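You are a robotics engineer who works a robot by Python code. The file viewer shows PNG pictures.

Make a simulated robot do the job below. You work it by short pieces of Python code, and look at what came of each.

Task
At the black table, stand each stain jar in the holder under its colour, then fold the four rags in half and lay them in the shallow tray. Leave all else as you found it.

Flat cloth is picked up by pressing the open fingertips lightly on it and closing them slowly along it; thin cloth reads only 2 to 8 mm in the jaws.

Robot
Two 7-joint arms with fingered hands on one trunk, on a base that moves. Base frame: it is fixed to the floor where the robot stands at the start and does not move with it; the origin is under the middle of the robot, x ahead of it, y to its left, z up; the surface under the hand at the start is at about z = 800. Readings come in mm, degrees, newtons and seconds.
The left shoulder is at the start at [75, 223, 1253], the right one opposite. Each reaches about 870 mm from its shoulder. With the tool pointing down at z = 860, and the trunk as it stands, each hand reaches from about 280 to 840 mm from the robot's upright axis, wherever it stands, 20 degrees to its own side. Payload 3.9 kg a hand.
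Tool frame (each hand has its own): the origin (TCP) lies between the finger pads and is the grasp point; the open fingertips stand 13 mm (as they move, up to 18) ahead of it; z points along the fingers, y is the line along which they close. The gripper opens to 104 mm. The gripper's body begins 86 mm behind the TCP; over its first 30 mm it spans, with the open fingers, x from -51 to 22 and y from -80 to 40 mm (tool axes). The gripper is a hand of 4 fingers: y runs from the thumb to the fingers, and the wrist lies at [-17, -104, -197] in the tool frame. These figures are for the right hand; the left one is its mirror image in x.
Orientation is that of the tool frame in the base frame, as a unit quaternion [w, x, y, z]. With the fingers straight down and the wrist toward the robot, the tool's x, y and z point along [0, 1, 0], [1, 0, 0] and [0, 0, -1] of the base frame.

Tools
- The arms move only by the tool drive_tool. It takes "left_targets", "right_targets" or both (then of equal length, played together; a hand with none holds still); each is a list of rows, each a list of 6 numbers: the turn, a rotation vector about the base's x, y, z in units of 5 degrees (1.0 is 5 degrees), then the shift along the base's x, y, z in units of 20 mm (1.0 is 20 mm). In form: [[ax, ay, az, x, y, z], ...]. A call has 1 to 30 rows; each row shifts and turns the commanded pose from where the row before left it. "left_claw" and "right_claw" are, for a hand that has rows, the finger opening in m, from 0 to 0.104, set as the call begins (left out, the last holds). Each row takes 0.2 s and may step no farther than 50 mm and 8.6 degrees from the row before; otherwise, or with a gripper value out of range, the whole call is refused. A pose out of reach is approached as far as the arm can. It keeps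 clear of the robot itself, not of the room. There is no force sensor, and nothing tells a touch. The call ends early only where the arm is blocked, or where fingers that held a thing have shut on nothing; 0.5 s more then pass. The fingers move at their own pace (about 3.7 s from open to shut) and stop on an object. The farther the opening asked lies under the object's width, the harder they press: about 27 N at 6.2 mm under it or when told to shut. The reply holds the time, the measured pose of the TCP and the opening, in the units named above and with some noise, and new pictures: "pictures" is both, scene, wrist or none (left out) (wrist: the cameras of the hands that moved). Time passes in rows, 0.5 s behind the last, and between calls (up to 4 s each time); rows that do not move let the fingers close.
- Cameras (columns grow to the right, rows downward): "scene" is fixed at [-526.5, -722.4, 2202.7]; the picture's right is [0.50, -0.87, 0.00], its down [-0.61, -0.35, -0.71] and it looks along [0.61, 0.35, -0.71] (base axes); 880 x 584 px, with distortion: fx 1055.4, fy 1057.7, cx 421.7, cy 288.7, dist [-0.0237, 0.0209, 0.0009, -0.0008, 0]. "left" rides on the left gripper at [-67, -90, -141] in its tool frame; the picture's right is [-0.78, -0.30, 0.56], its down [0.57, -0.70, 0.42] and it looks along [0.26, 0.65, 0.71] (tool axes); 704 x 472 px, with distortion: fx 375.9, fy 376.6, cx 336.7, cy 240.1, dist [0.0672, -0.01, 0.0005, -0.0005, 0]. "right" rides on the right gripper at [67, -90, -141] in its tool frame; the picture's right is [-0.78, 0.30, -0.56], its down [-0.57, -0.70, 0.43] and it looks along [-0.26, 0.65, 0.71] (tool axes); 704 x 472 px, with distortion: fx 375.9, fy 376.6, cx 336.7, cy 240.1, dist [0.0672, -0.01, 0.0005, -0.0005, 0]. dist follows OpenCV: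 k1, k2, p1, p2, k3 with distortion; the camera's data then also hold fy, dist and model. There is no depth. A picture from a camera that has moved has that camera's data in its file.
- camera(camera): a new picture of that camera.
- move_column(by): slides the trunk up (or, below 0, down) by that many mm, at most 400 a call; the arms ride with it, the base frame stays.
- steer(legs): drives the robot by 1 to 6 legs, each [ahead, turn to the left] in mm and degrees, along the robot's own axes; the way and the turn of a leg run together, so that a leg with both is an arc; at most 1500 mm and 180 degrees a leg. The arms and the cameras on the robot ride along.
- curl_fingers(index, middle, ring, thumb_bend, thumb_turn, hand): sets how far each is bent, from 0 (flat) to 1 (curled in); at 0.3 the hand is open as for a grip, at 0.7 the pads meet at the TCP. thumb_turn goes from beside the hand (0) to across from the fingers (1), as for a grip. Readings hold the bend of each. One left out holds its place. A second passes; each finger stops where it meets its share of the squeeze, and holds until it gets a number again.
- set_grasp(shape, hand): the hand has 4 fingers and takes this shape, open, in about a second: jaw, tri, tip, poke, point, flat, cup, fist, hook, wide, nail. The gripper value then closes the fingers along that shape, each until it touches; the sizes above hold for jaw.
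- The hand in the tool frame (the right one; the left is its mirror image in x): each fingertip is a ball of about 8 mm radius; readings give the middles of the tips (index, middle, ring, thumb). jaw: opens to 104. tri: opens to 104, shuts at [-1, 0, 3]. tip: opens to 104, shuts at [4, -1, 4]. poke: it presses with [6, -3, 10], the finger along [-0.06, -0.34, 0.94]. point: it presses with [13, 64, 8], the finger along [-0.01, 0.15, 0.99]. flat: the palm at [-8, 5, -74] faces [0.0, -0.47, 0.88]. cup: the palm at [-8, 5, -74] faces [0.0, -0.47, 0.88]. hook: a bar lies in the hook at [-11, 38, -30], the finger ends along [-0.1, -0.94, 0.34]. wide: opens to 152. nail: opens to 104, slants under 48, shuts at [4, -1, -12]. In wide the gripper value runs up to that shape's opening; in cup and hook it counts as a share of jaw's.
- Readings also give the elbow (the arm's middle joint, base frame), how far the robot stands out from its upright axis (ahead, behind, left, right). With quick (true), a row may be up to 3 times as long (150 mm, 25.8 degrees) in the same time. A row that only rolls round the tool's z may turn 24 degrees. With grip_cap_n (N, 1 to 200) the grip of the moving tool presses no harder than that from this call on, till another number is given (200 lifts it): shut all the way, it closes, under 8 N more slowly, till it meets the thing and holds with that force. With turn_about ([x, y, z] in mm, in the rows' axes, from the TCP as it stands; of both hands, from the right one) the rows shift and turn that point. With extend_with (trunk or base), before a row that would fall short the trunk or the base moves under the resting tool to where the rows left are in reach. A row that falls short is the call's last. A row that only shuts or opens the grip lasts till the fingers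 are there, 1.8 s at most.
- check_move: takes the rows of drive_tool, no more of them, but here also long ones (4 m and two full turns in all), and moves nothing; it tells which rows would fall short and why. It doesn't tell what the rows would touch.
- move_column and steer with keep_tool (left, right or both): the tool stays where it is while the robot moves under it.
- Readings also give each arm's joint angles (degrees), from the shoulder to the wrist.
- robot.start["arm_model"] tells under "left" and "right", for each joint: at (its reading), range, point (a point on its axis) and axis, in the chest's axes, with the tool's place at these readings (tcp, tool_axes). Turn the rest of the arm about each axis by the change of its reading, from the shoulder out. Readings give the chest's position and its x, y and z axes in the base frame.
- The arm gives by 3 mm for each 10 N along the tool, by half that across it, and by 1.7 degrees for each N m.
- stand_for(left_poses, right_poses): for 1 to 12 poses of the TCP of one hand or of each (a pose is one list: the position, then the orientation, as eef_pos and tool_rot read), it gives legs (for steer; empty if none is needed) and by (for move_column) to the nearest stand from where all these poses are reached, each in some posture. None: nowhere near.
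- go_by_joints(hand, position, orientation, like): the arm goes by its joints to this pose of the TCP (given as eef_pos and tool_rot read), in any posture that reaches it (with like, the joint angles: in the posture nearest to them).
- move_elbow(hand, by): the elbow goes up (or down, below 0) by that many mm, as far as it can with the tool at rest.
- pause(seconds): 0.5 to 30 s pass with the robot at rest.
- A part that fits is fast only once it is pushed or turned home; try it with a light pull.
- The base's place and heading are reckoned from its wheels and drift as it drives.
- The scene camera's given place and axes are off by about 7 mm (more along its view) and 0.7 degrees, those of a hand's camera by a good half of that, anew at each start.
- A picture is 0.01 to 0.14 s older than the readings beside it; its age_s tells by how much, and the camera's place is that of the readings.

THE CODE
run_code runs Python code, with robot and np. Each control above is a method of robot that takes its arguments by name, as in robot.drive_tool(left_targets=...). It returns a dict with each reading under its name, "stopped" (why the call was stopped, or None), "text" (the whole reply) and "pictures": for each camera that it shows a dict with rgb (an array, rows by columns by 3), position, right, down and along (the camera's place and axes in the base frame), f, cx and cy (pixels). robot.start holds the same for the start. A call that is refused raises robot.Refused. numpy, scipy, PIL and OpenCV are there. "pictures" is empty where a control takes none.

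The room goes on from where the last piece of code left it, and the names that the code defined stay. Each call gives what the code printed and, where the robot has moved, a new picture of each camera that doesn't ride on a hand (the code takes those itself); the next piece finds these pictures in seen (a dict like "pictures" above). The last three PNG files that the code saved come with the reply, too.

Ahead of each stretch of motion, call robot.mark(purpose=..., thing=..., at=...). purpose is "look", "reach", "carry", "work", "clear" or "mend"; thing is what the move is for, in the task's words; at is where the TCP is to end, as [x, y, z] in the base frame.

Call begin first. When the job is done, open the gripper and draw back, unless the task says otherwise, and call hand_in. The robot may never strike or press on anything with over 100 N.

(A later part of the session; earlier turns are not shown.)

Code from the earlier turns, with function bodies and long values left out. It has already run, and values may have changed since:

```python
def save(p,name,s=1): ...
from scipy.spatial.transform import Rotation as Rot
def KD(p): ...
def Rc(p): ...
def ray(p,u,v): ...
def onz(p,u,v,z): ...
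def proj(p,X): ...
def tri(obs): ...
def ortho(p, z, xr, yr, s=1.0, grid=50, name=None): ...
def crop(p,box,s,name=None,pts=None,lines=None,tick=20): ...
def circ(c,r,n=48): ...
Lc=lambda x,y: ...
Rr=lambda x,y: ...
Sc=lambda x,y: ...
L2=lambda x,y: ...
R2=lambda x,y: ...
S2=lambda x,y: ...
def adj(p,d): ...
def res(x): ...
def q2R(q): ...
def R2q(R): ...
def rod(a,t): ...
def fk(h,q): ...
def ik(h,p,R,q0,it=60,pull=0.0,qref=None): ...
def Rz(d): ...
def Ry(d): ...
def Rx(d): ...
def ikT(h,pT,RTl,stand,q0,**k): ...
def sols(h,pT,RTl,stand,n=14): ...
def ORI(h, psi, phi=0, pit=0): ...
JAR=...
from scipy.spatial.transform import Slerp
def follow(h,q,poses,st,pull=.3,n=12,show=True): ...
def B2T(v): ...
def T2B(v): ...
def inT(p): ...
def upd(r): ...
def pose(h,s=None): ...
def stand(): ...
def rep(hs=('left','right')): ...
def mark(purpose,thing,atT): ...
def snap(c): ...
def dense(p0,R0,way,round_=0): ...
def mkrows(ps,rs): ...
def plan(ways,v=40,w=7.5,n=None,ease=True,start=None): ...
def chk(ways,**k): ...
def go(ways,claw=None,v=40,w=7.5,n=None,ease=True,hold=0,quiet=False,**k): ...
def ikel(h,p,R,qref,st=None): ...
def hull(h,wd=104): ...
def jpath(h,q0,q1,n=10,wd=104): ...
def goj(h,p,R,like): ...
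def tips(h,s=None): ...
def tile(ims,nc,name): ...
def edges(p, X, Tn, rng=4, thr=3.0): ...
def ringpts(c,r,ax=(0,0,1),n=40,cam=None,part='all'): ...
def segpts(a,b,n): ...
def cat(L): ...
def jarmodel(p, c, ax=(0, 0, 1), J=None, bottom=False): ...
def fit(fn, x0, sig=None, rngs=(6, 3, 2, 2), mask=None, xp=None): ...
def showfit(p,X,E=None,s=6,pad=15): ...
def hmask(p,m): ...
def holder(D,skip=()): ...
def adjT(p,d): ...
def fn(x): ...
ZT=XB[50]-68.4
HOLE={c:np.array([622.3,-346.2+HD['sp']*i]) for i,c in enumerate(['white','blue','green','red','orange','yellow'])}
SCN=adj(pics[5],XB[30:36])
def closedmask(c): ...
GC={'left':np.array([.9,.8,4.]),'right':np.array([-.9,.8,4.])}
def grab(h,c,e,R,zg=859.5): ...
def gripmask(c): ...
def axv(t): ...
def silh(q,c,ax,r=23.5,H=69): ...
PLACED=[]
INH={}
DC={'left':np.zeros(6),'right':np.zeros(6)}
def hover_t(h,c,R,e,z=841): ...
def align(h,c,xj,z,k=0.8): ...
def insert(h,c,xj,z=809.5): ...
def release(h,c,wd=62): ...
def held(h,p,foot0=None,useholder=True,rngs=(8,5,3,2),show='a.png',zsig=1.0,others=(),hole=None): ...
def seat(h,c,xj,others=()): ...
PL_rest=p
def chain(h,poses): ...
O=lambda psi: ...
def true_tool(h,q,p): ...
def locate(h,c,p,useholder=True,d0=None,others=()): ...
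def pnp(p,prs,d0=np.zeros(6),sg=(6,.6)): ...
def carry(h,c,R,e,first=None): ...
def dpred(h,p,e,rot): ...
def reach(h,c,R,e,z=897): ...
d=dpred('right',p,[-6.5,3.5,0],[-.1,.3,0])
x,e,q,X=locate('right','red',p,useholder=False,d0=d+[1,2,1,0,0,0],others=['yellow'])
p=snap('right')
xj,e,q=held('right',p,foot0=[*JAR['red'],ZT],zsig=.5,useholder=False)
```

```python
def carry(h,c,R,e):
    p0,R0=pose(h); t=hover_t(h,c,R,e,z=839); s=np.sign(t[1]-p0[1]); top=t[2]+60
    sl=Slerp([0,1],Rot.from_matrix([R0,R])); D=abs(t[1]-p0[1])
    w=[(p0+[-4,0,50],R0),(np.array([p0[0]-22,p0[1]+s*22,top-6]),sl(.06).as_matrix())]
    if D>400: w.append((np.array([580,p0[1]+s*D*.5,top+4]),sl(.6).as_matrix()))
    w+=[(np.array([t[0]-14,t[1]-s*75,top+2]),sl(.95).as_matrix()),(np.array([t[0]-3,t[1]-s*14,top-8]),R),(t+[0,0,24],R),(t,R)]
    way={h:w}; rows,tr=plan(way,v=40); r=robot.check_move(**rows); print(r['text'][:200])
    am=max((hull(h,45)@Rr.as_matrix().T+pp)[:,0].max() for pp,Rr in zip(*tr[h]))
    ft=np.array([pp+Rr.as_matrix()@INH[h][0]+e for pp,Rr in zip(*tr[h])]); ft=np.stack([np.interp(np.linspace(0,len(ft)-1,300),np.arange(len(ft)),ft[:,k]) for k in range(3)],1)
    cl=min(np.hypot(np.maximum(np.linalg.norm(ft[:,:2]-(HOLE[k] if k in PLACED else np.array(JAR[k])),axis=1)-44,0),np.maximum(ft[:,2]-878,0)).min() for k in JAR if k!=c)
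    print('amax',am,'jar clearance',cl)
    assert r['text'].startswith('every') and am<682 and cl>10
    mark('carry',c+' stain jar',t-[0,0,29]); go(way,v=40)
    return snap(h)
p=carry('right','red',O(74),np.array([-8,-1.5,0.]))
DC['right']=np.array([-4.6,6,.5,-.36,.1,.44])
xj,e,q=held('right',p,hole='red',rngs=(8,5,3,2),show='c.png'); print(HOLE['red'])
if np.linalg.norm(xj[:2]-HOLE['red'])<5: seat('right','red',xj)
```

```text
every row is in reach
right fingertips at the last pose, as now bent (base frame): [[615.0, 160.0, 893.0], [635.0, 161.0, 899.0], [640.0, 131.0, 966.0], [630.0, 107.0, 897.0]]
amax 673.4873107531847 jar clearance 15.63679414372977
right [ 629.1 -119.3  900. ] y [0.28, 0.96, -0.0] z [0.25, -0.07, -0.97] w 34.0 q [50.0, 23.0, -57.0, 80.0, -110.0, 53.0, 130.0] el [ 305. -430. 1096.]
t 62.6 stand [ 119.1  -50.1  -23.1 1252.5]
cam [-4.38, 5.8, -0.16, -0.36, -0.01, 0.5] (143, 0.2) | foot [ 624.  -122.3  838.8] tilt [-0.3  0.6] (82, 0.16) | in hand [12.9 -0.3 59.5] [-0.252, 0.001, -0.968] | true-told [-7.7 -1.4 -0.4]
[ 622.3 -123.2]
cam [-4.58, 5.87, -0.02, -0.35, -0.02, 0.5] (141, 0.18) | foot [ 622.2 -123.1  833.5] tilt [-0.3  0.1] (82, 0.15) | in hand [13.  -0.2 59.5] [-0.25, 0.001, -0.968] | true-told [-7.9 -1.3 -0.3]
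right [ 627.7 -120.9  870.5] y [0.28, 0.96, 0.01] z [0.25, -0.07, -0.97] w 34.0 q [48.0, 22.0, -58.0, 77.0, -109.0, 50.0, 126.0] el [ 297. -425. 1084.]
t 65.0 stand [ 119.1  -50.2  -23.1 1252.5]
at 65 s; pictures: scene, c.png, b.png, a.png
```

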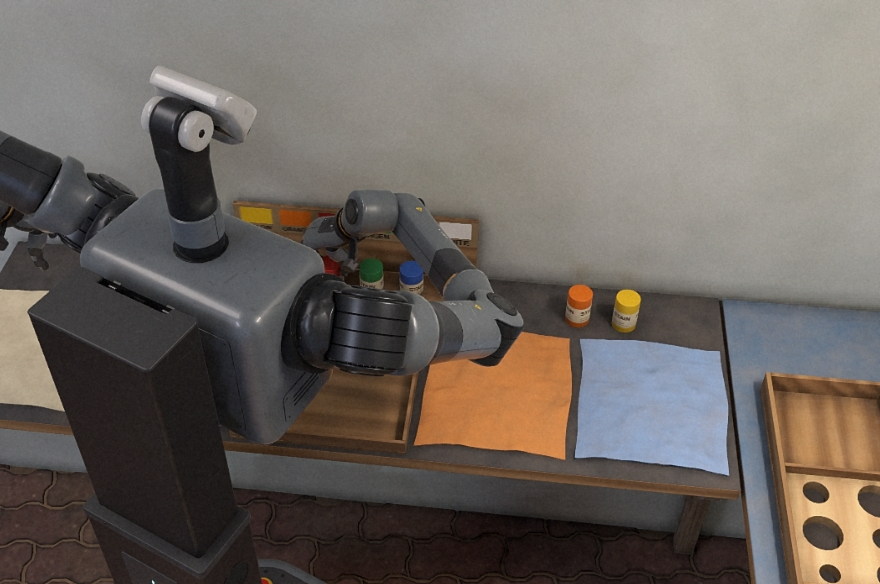

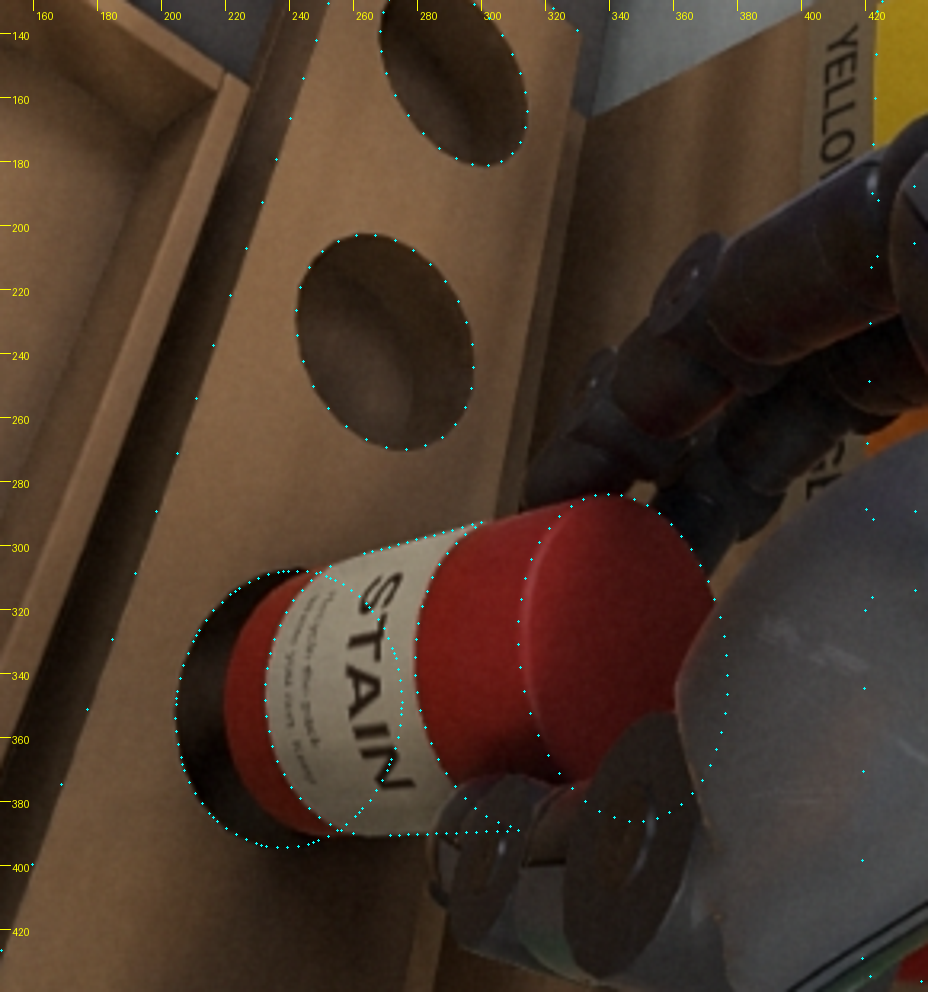

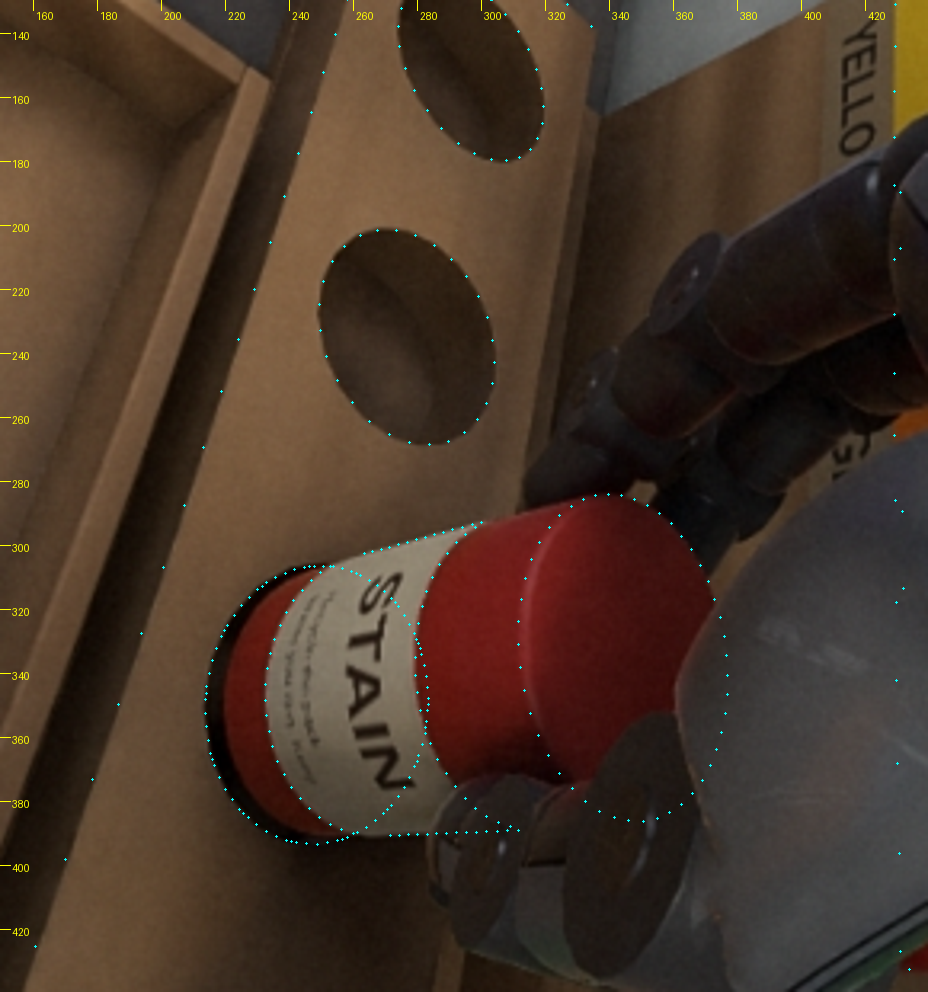

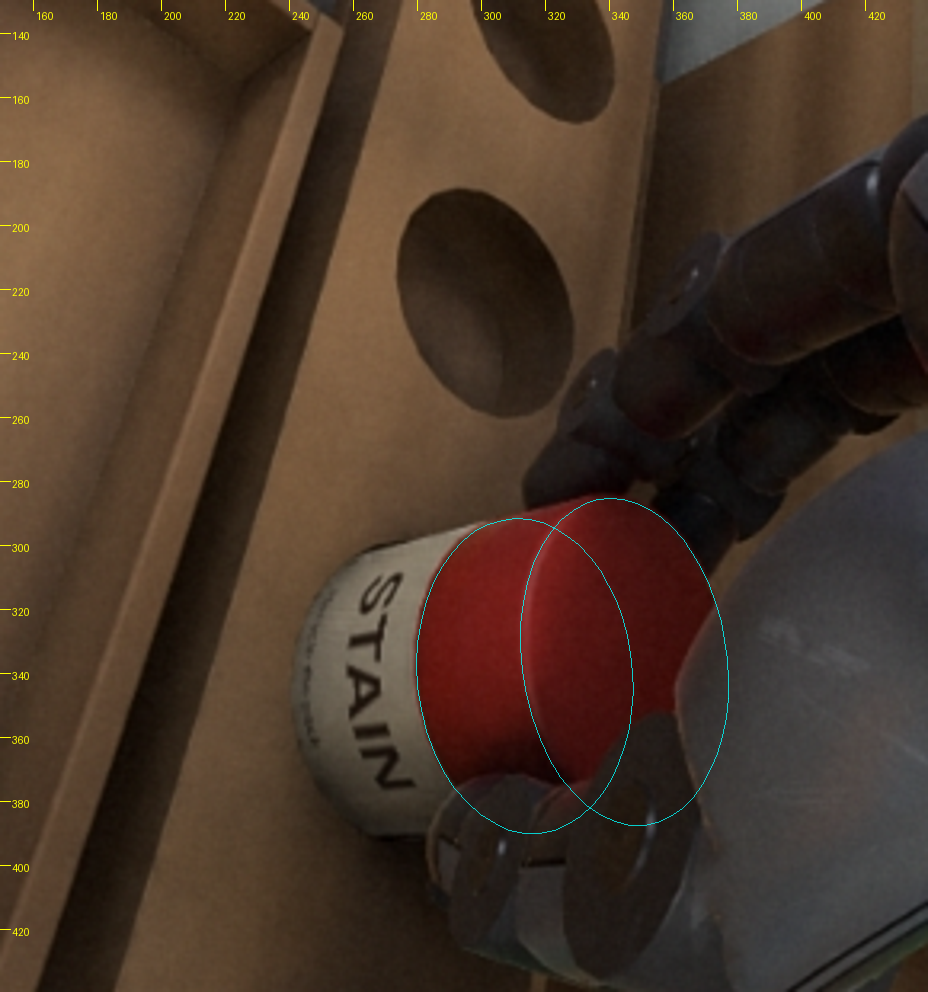

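```python
release('right','red',54)
e0=np.array([-6.8,4.5,1]); p=reach('right','orange',O(30),e0)
d=dpred('right',p,e0,[-.33,.45,.25])
x,e,q,X=locate('right','orange',p,useholder=True,d0=d); showfit(q,X,s=2.5).save('b.png')
assert np.abs(e-e0).max()<5
grab('right','orange',e,O(30))
p=snap('right'); xj,e,q=held('right',p,foot0=[*JAR['orange'],ZT],zsig=.5,useholder=False)
```

```text
opened 54.0
every row is in reach
right fingertips at the last pose, as now bent (base frame): [[802.0, -267.0, 893.0], [818.0, -279.0, 898.0], [795.0, -314.0, 960.0], [767.0, -329.0, 896.0]]
amax 672.2387202077891
right [ 606.7 -585.5  899. ] y [0.87, 0.5, 0.0] z [0.13, -0.22, -0.97] w 60.1 q [35.0, 56.0, -35.0, 66.0, -91.0, 48.0, 118.0] el [ 166. -543. 1132.]
t 69.4 stand [ 118.8  -50.   -23.1 1252.5]
[1.49, 8.36, 1.99, -0.42, 0.68, 0.38, 604.48, -581.36] (127, 0.12)
true-told TCP [-6.9  4.9  0.9] tilt [-0.4  0.7  0.4]
right [ 610.4 -584.3  862.3] y [0.87, 0.5, 0.0] z [0.14, -0.23, -0.96] w 35.3 q [34.0, 52.0, -36.0, 62.0, -91.0, 44.0, 114.0] el [ 173. -533. 1116.]
t 72.7 stand [ 119.   -50.3  -23.1 1252.4]
[[9.3, 23.0, 4.3], [-11.4, 22.7, 4.9], [-29.3, -6.7, -60.3], [-0.1, -30.1, 3.3]]
cam [1.49, 8.36, 1.99, -0.42, 0.68, 0.38] None | foot [ 603.8 -581.9  802.2] tilt [-0.2  0.1] (83, 0.11) | in hand [14.  -0.4 59.4] [-0.264, -0.013, -0.964] | true-told [-6.9  4.9  0.9]
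at 73 s; pictures: scene, b.png, a.png
```

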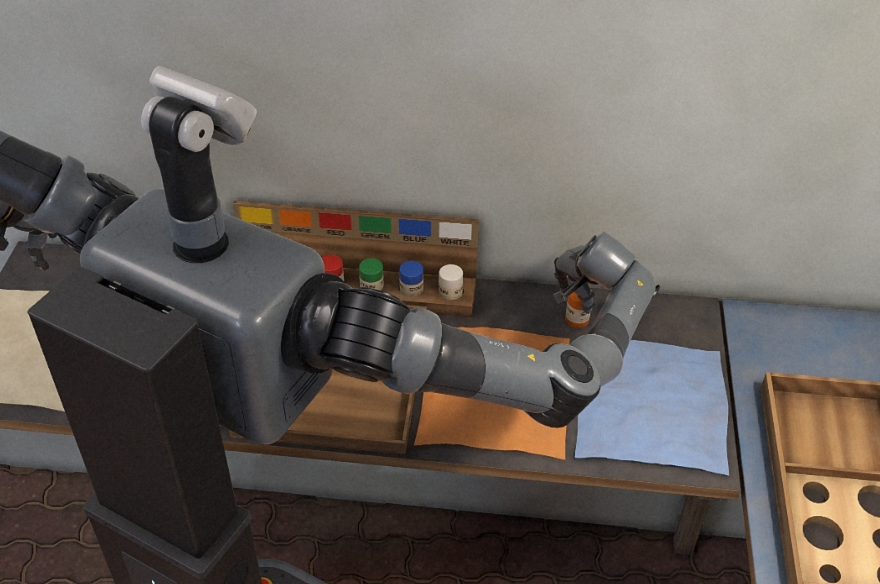

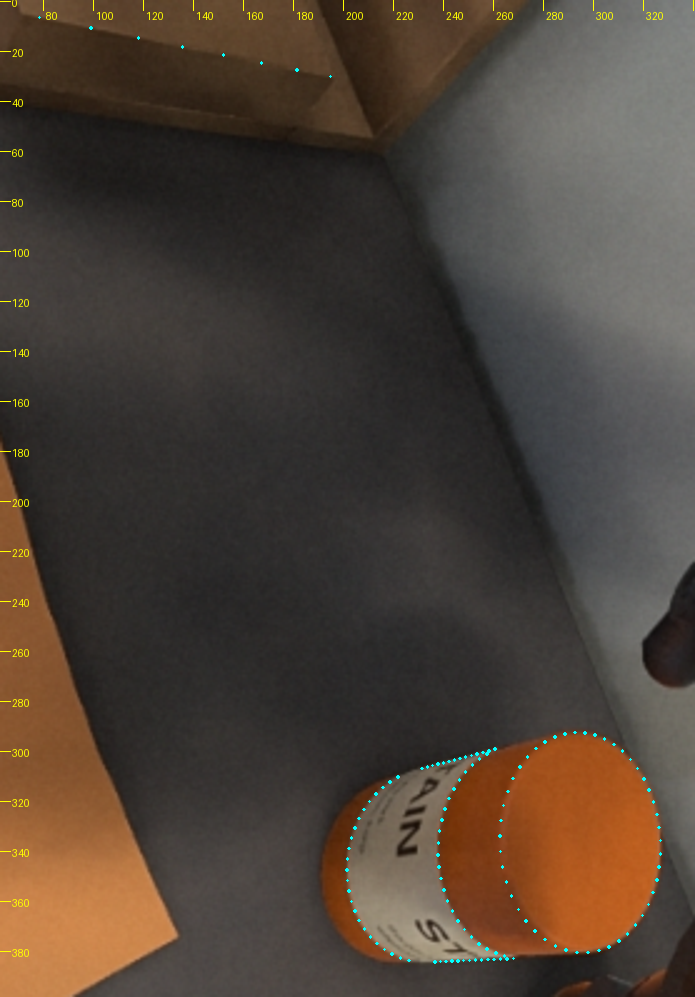

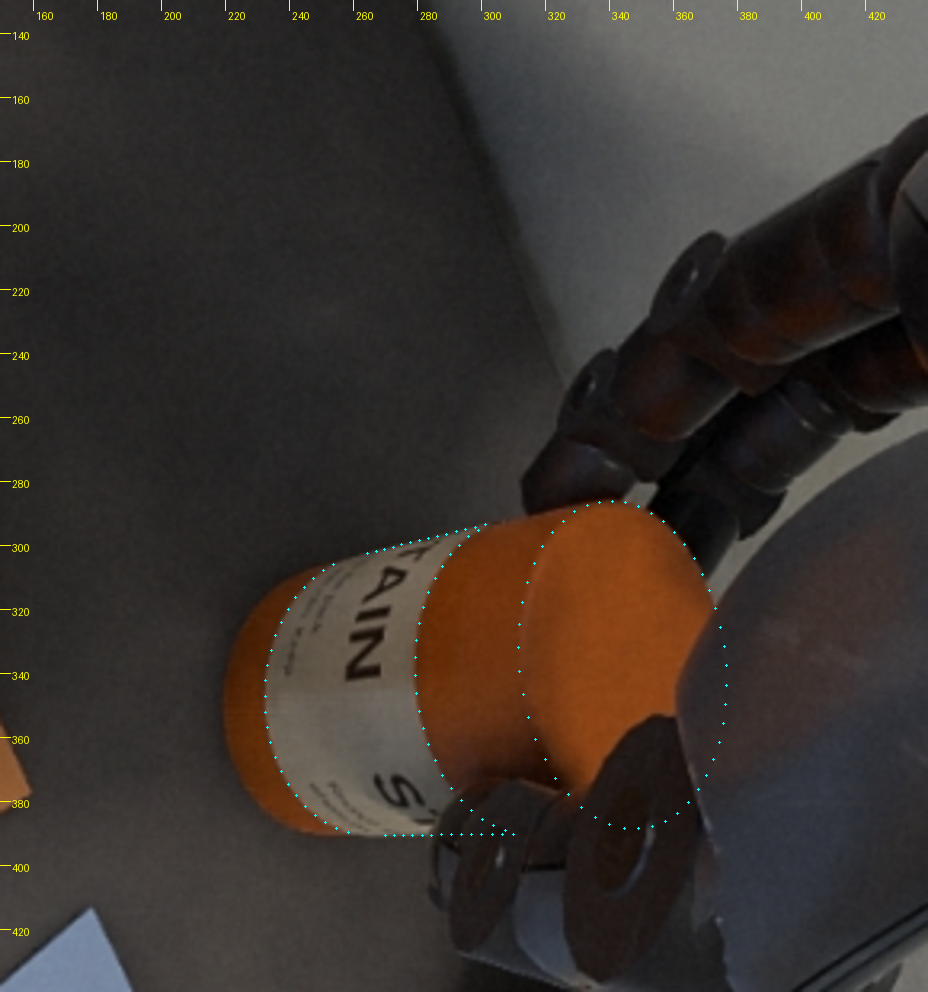

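```python
p=carry('right','orange',O(74),np.array([-7.2,-2.2,-.5]))
DC['right']=np.array([-4.5,5,-.4,-.36,-.08,.55])
xj,e,q=held('right',p,hole='orange',rngs=(8,5,3,2),show=None); print(HOLE['orange'])
if np.linalg.norm(xj[:2]-HOLE['orange'])<5: seat('right','orange',xj)
```

```text
every row is in reach
right fingertips at the last pose, as now bent (base frame): [[585.0, 226.0, 894.0], [604.0, 228.0, 900.0], [609.0, 199.0, 966.0], [599.0, 174.0, 898.0]]
amax 671.8457540313567 jar clearance 15.772811288012988
right [627.2 -45.3 900.5] y [0.28, 0.96, -0.0] z [0.24, -0.07, -0.97] w 34.9 q [54.0, 14.0, -60.0, 76.0, -115.0, 53.0, 138.0] el [ 332. -386. 1099.]
t 76.8 stand [ 119.2  -49.9  -23.1 1252.5]
cam [-4.36, 4.46, -0.84, -0.35, -0.15, 0.57] (96, 0.22) | foot [622.8 -48.8 838.7] tilt [-0.3 -0.2] (79, 0.16) | in hand [12.6  0.5 59.8] [-0.254, -0.015, -0.967] | true-told [-7.5 -2.6 -0.8]
[622.3 -48.9]
cam [-4.54, 4.62, -0.92, -0.35, -0.23, 0.53] (94, 0.21) | foot [622.4 -48.5 833.8] tilt [-0.4 -0.3] (79, 0.16) | in hand [13.   0.4 59.9] [-0.255, -0.013, -0.967] | true-told [-7.4 -2.5 -0.7]
right [627.2 -45.9 870.8] y [0.28, 0.96, -0.0] z [0.24, -0.07, -0.97] w 34.9 q [52.0, 13.0, -62.0, 72.0, -116.0, 50.0, 135.0] el [ 326. -380. 1088.]
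t 79.1 stand [ 119.2  -50.   -23.1 1252.4]
at 79 s; pictures: scene, b.png, a.png
```

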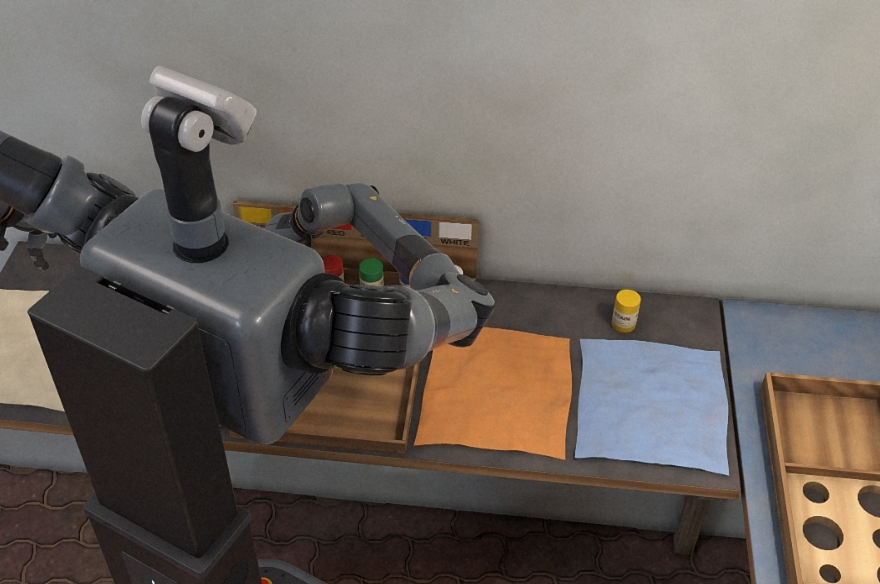

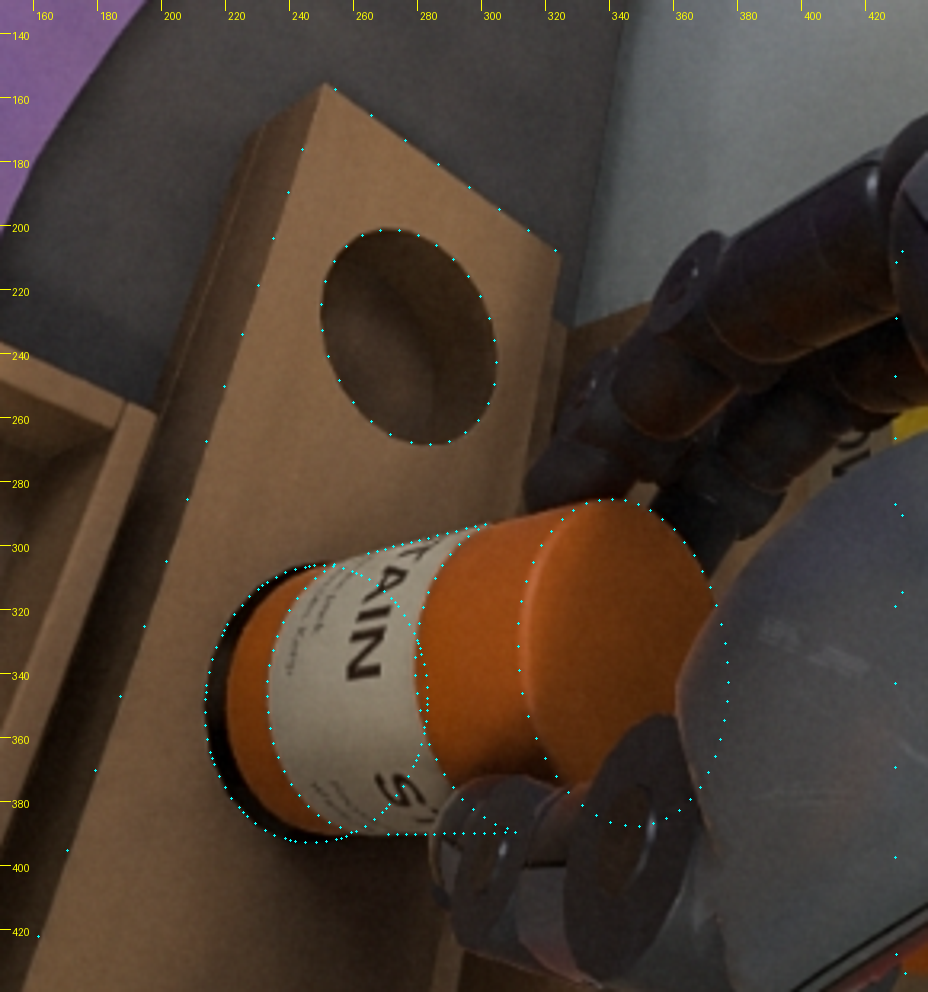

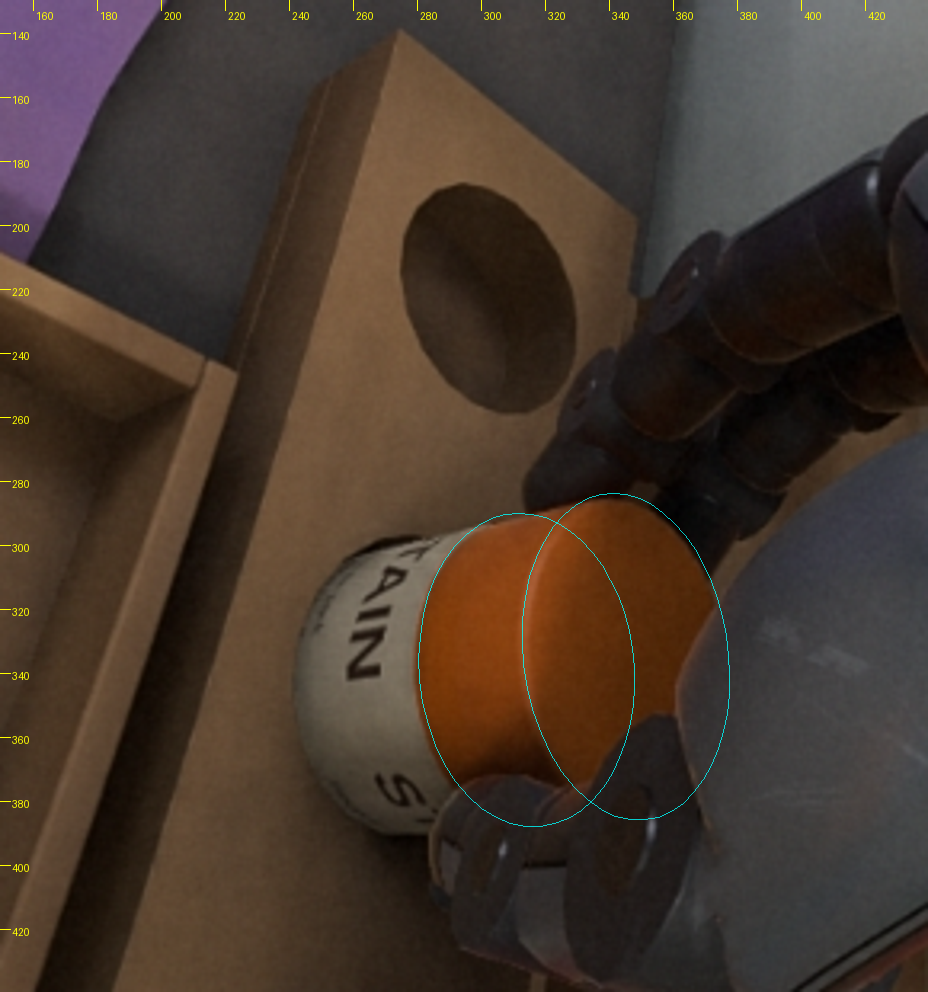

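```python
release('right','orange',54)
e0=np.array([-6.3,5.6,1.3]); p=reach('right','yellow',O(15),e0)
d=dpred('right',p,e0,[-.4,.67,.25])
x,e,q,X=locate('right','yellow',p,useholder=False,d0=d); showfit(q,X,s=3).save('b.png')
assert np.abs(e-e0).max()<5
grab('right','yellow',e,O(15))
p=snap('right'); xj,e,q=held('right',p,foot0=[*JAR['yellow'],ZT],zsig=.5,useholder=False)
```

```text
opened 53.8
every row is in reach
right fingertips at the last pose, as now bent (base frame): [[840.0, -353.0, 893.0], [854.0, -368.0, 898.0], [823.0, -396.0, 960.0], [791.0, -403.0, 897.0]]
amax 671.5118341228965
right [ 603.6 -671.9  899.6] y [0.97, 0.26, -0.0] z [0.06, -0.25, -0.97] w 59.9 q [38.0, 56.0, -35.0, 54.0, -92.0, 45.0, 124.0] el [ 178. -545. 1143.]
t 84.6 stand [ 118.7  -50.1  -23.1 1254. ]
[2.5, 7.68, 1.57, -0.5, 0.59, 0.26, 602.41, -666.75] (121, 0.15)
true-told TCP [-6.3  5.7  1.2] tilt [-0.5  0.6  0.3]
right [ 608.  -670.1  861.3] y [0.97, 0.26, -0.0] z [0.06, -0.25, -0.97] w 36.4 q [38.0, 51.0, -36.0, 48.0, -91.0, 42.0, 119.0] el [ 190. -532. 1127.]
t 87.9 stand [ 119.1  -50.4  -23.1 1254. ]
[[8.7, 25.4, 4.1], [-11.2, 25.1, 3.5], [-30.4, -6.4, -60.6], [-0.4, -27.4, 2.9]]
cam [2.5, 7.68, 1.57, -0.5, 0.59, 0.26] None | foot [ 602.3 -667.4  802.1] tilt [0.4 0.8] (77, 0.23) | in hand [12.9  0.7 59. ] [-0.251, -0.004, -0.968] | true-told [-6.3  5.7  1.2]
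at 88 s; pictures: scene, b.png, a.png
```

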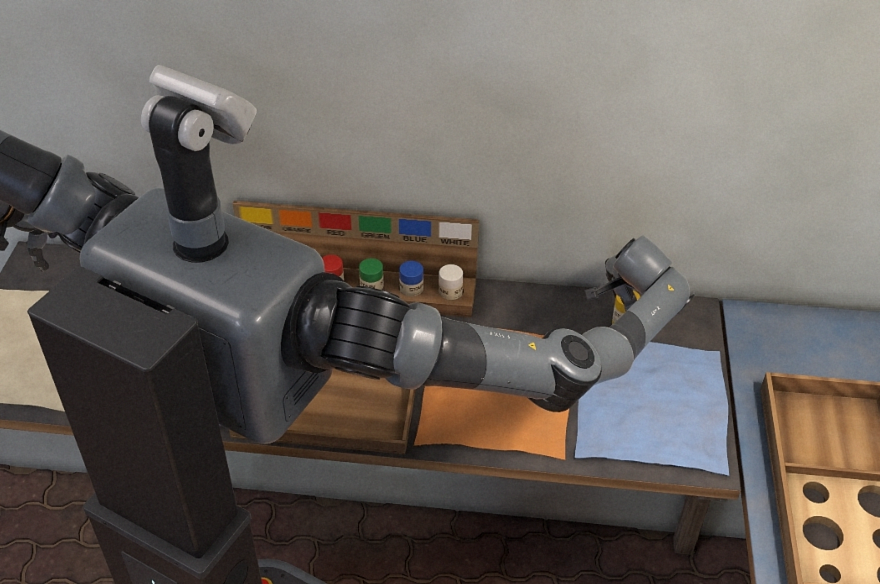

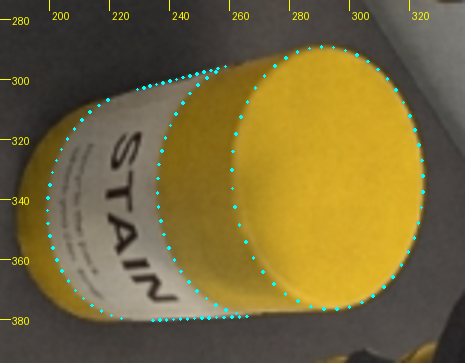

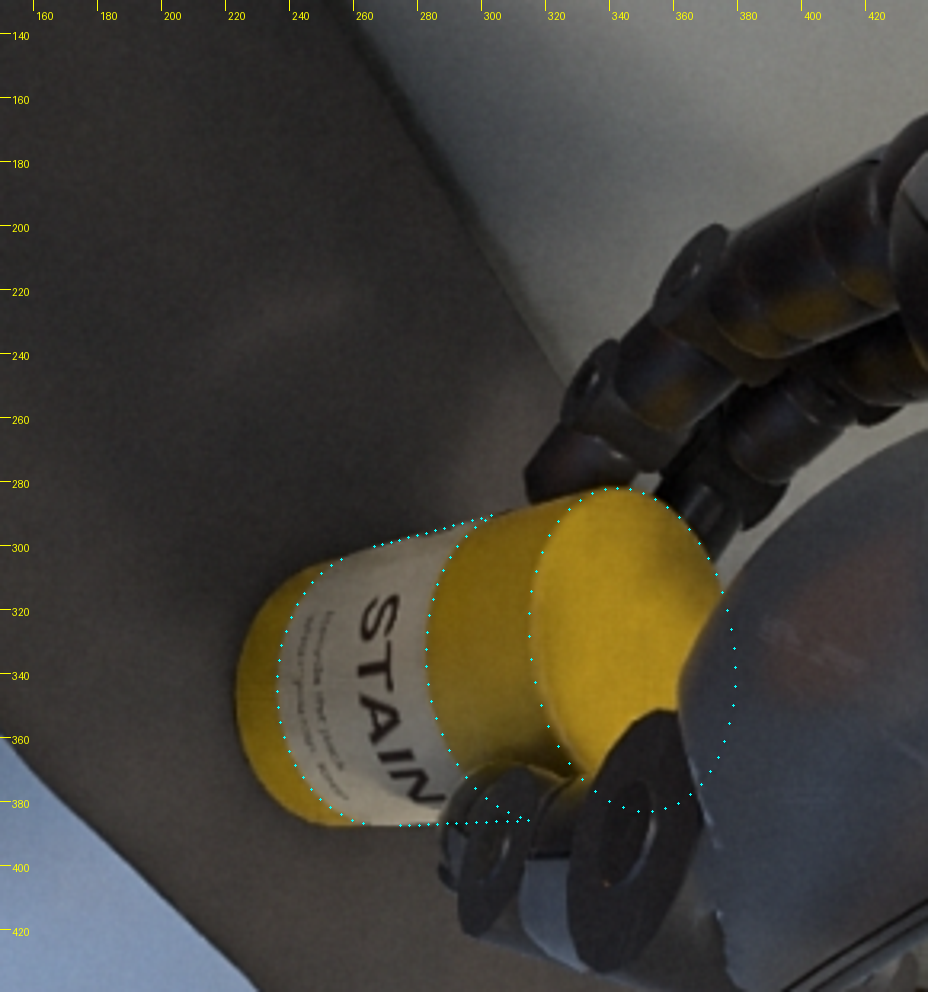

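```python
p=carry('right','yellow',O(74),np.array([-7.,-3.6,-1.]))
DC['right']=np.array([-4.4,3.4,-1.4,-.35,-.3,.58]); PR_y=p; save(p,'c.png',1.6)
xj,e,q=held('right',p,hole='yellow',rngs=(8,5,3,2),show=None); print(HOLE['yellow']); QR_y=q
if np.linalg.norm(xj[:2]-HOLE['yellow'])<5: seat('right','yellow',xj)
```

```text
every row is in reach
right fingertips at the last pose, as now bent (base frame): [[554.0, 297.0, 895.0], [573.0, 299.0, 900.0], [578.0, 267.0, 967.0], [569.0, 245.0, 898.0]]
amax 670.4230926671805 jar clearance 15.85883877917964
right [626.5  29.1 900.7] y [0.28, 0.96, 0.0] z [0.25, -0.07, -0.96] w 36.4 q [58.0, 3.0, -63.0, 68.0, -120.0, 50.0, 145.0] el [ 353. -334. 1106.]
t 92.8 stand [ 119.2  -50.2  -23.1 1253.9]
cam [-4.54, 3.47, -2.06, -0.29, -0.46, 0.44] (66, 0.22) | foot [624.6  26.  838.9] tilt [-1.6  0.4] (74, 0.15) | in hand [12.1  1.8 59.4] [-0.246, 0.001, -0.969] | true-told [-6.9 -3.7 -1.4]
[622.3  25.5]
cam [-5.38, 4.17, -1.48, -0.44, -0.63, 0.35] (56, 0.15) | foot [622.7  25.4 834.2] tilt [-0.7  0.1] (73, 0.16) | in hand [11.9  1.8 59.8] [-0.244, -0.0, -0.97] | true-told [-7.3 -3.5 -0.6]
right [625.4  28.6 870.4] y [0.28, 0.96, 0.0] z [0.24, -0.07, -0.97] w 34.9 q [56.0, 2.0, -64.0, 64.0, -119.0, 48.0, 141.0] el [ 347. -326. 1095.]
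t 95.3 stand [ 119.2  -50.1  -23.1 1253.6]
at 95 s; pictures: scene, c.png, b.png, a.png
```

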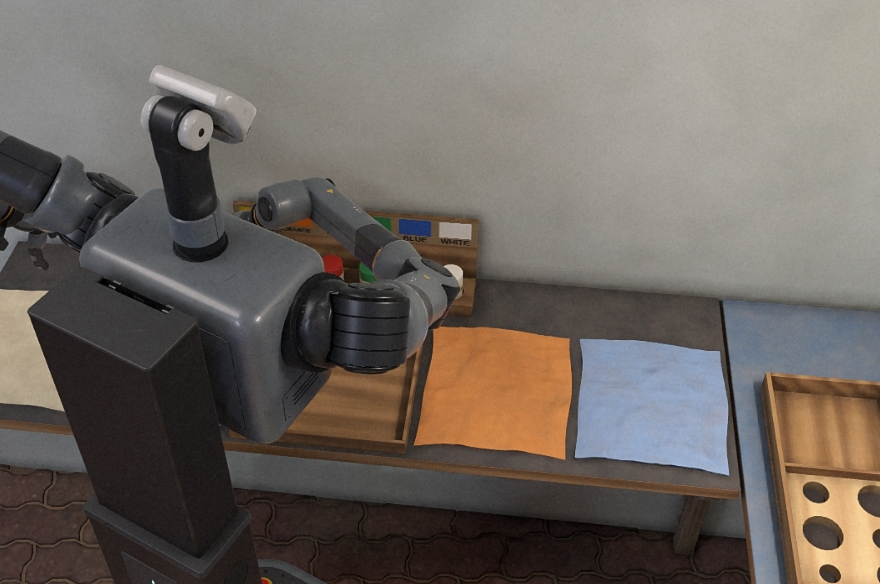

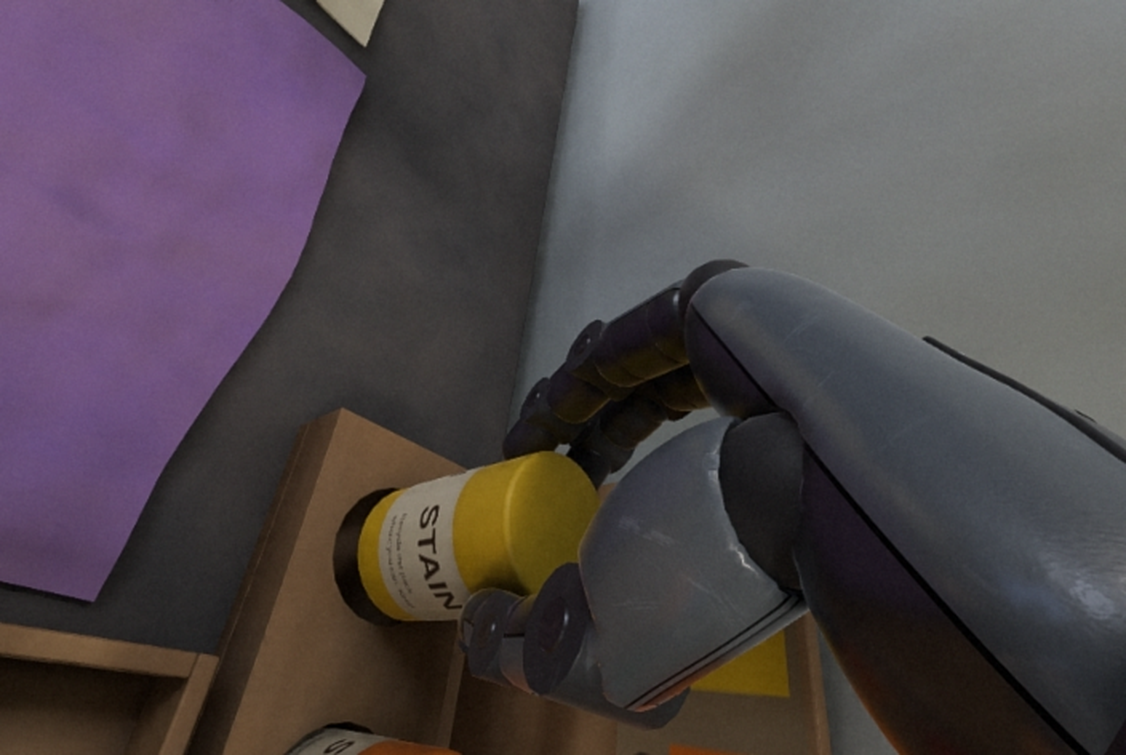

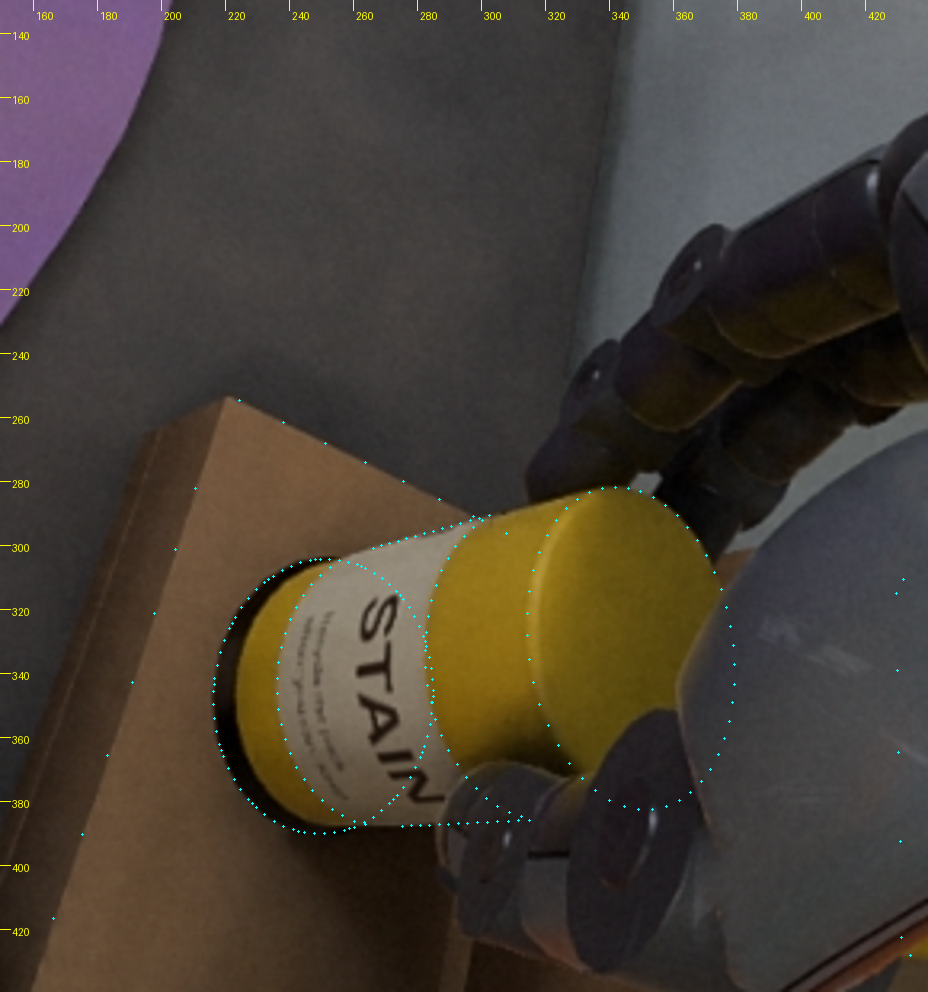

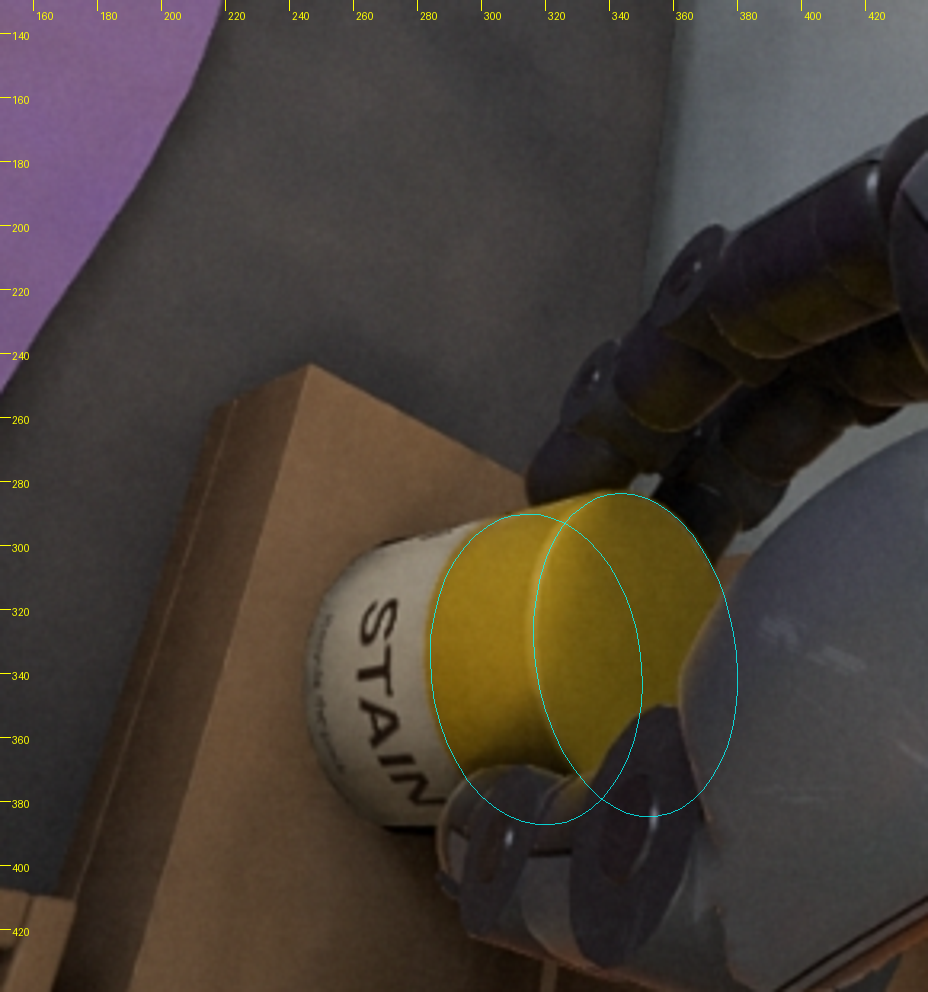

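```python
sc=snap('scene'); 
def scn(p):
    q=dict(SCN); q['rgb']=p['rgb']; q.pop('fl',None); return q
ql=adj(inT(PL_rest),dpred('left',PL_rest,[-.5,3.8,4],[-.1,-.5,1]))
a=ortho(scn(sc),806,(230,620),(-870,560),1.1,50); b=ortho(ql,806,(230,620),(-870,560),1.1,50); c=ortho(QR_y,806,(230,620),(-870,560),1.1,50)
tile([a,b,c],1,'a.png')
ortho(scn(sc),830,(230,620),(-350,20),3,20,'b.png')
```

```text
at 95 s; pictures: a.png, b.png
```

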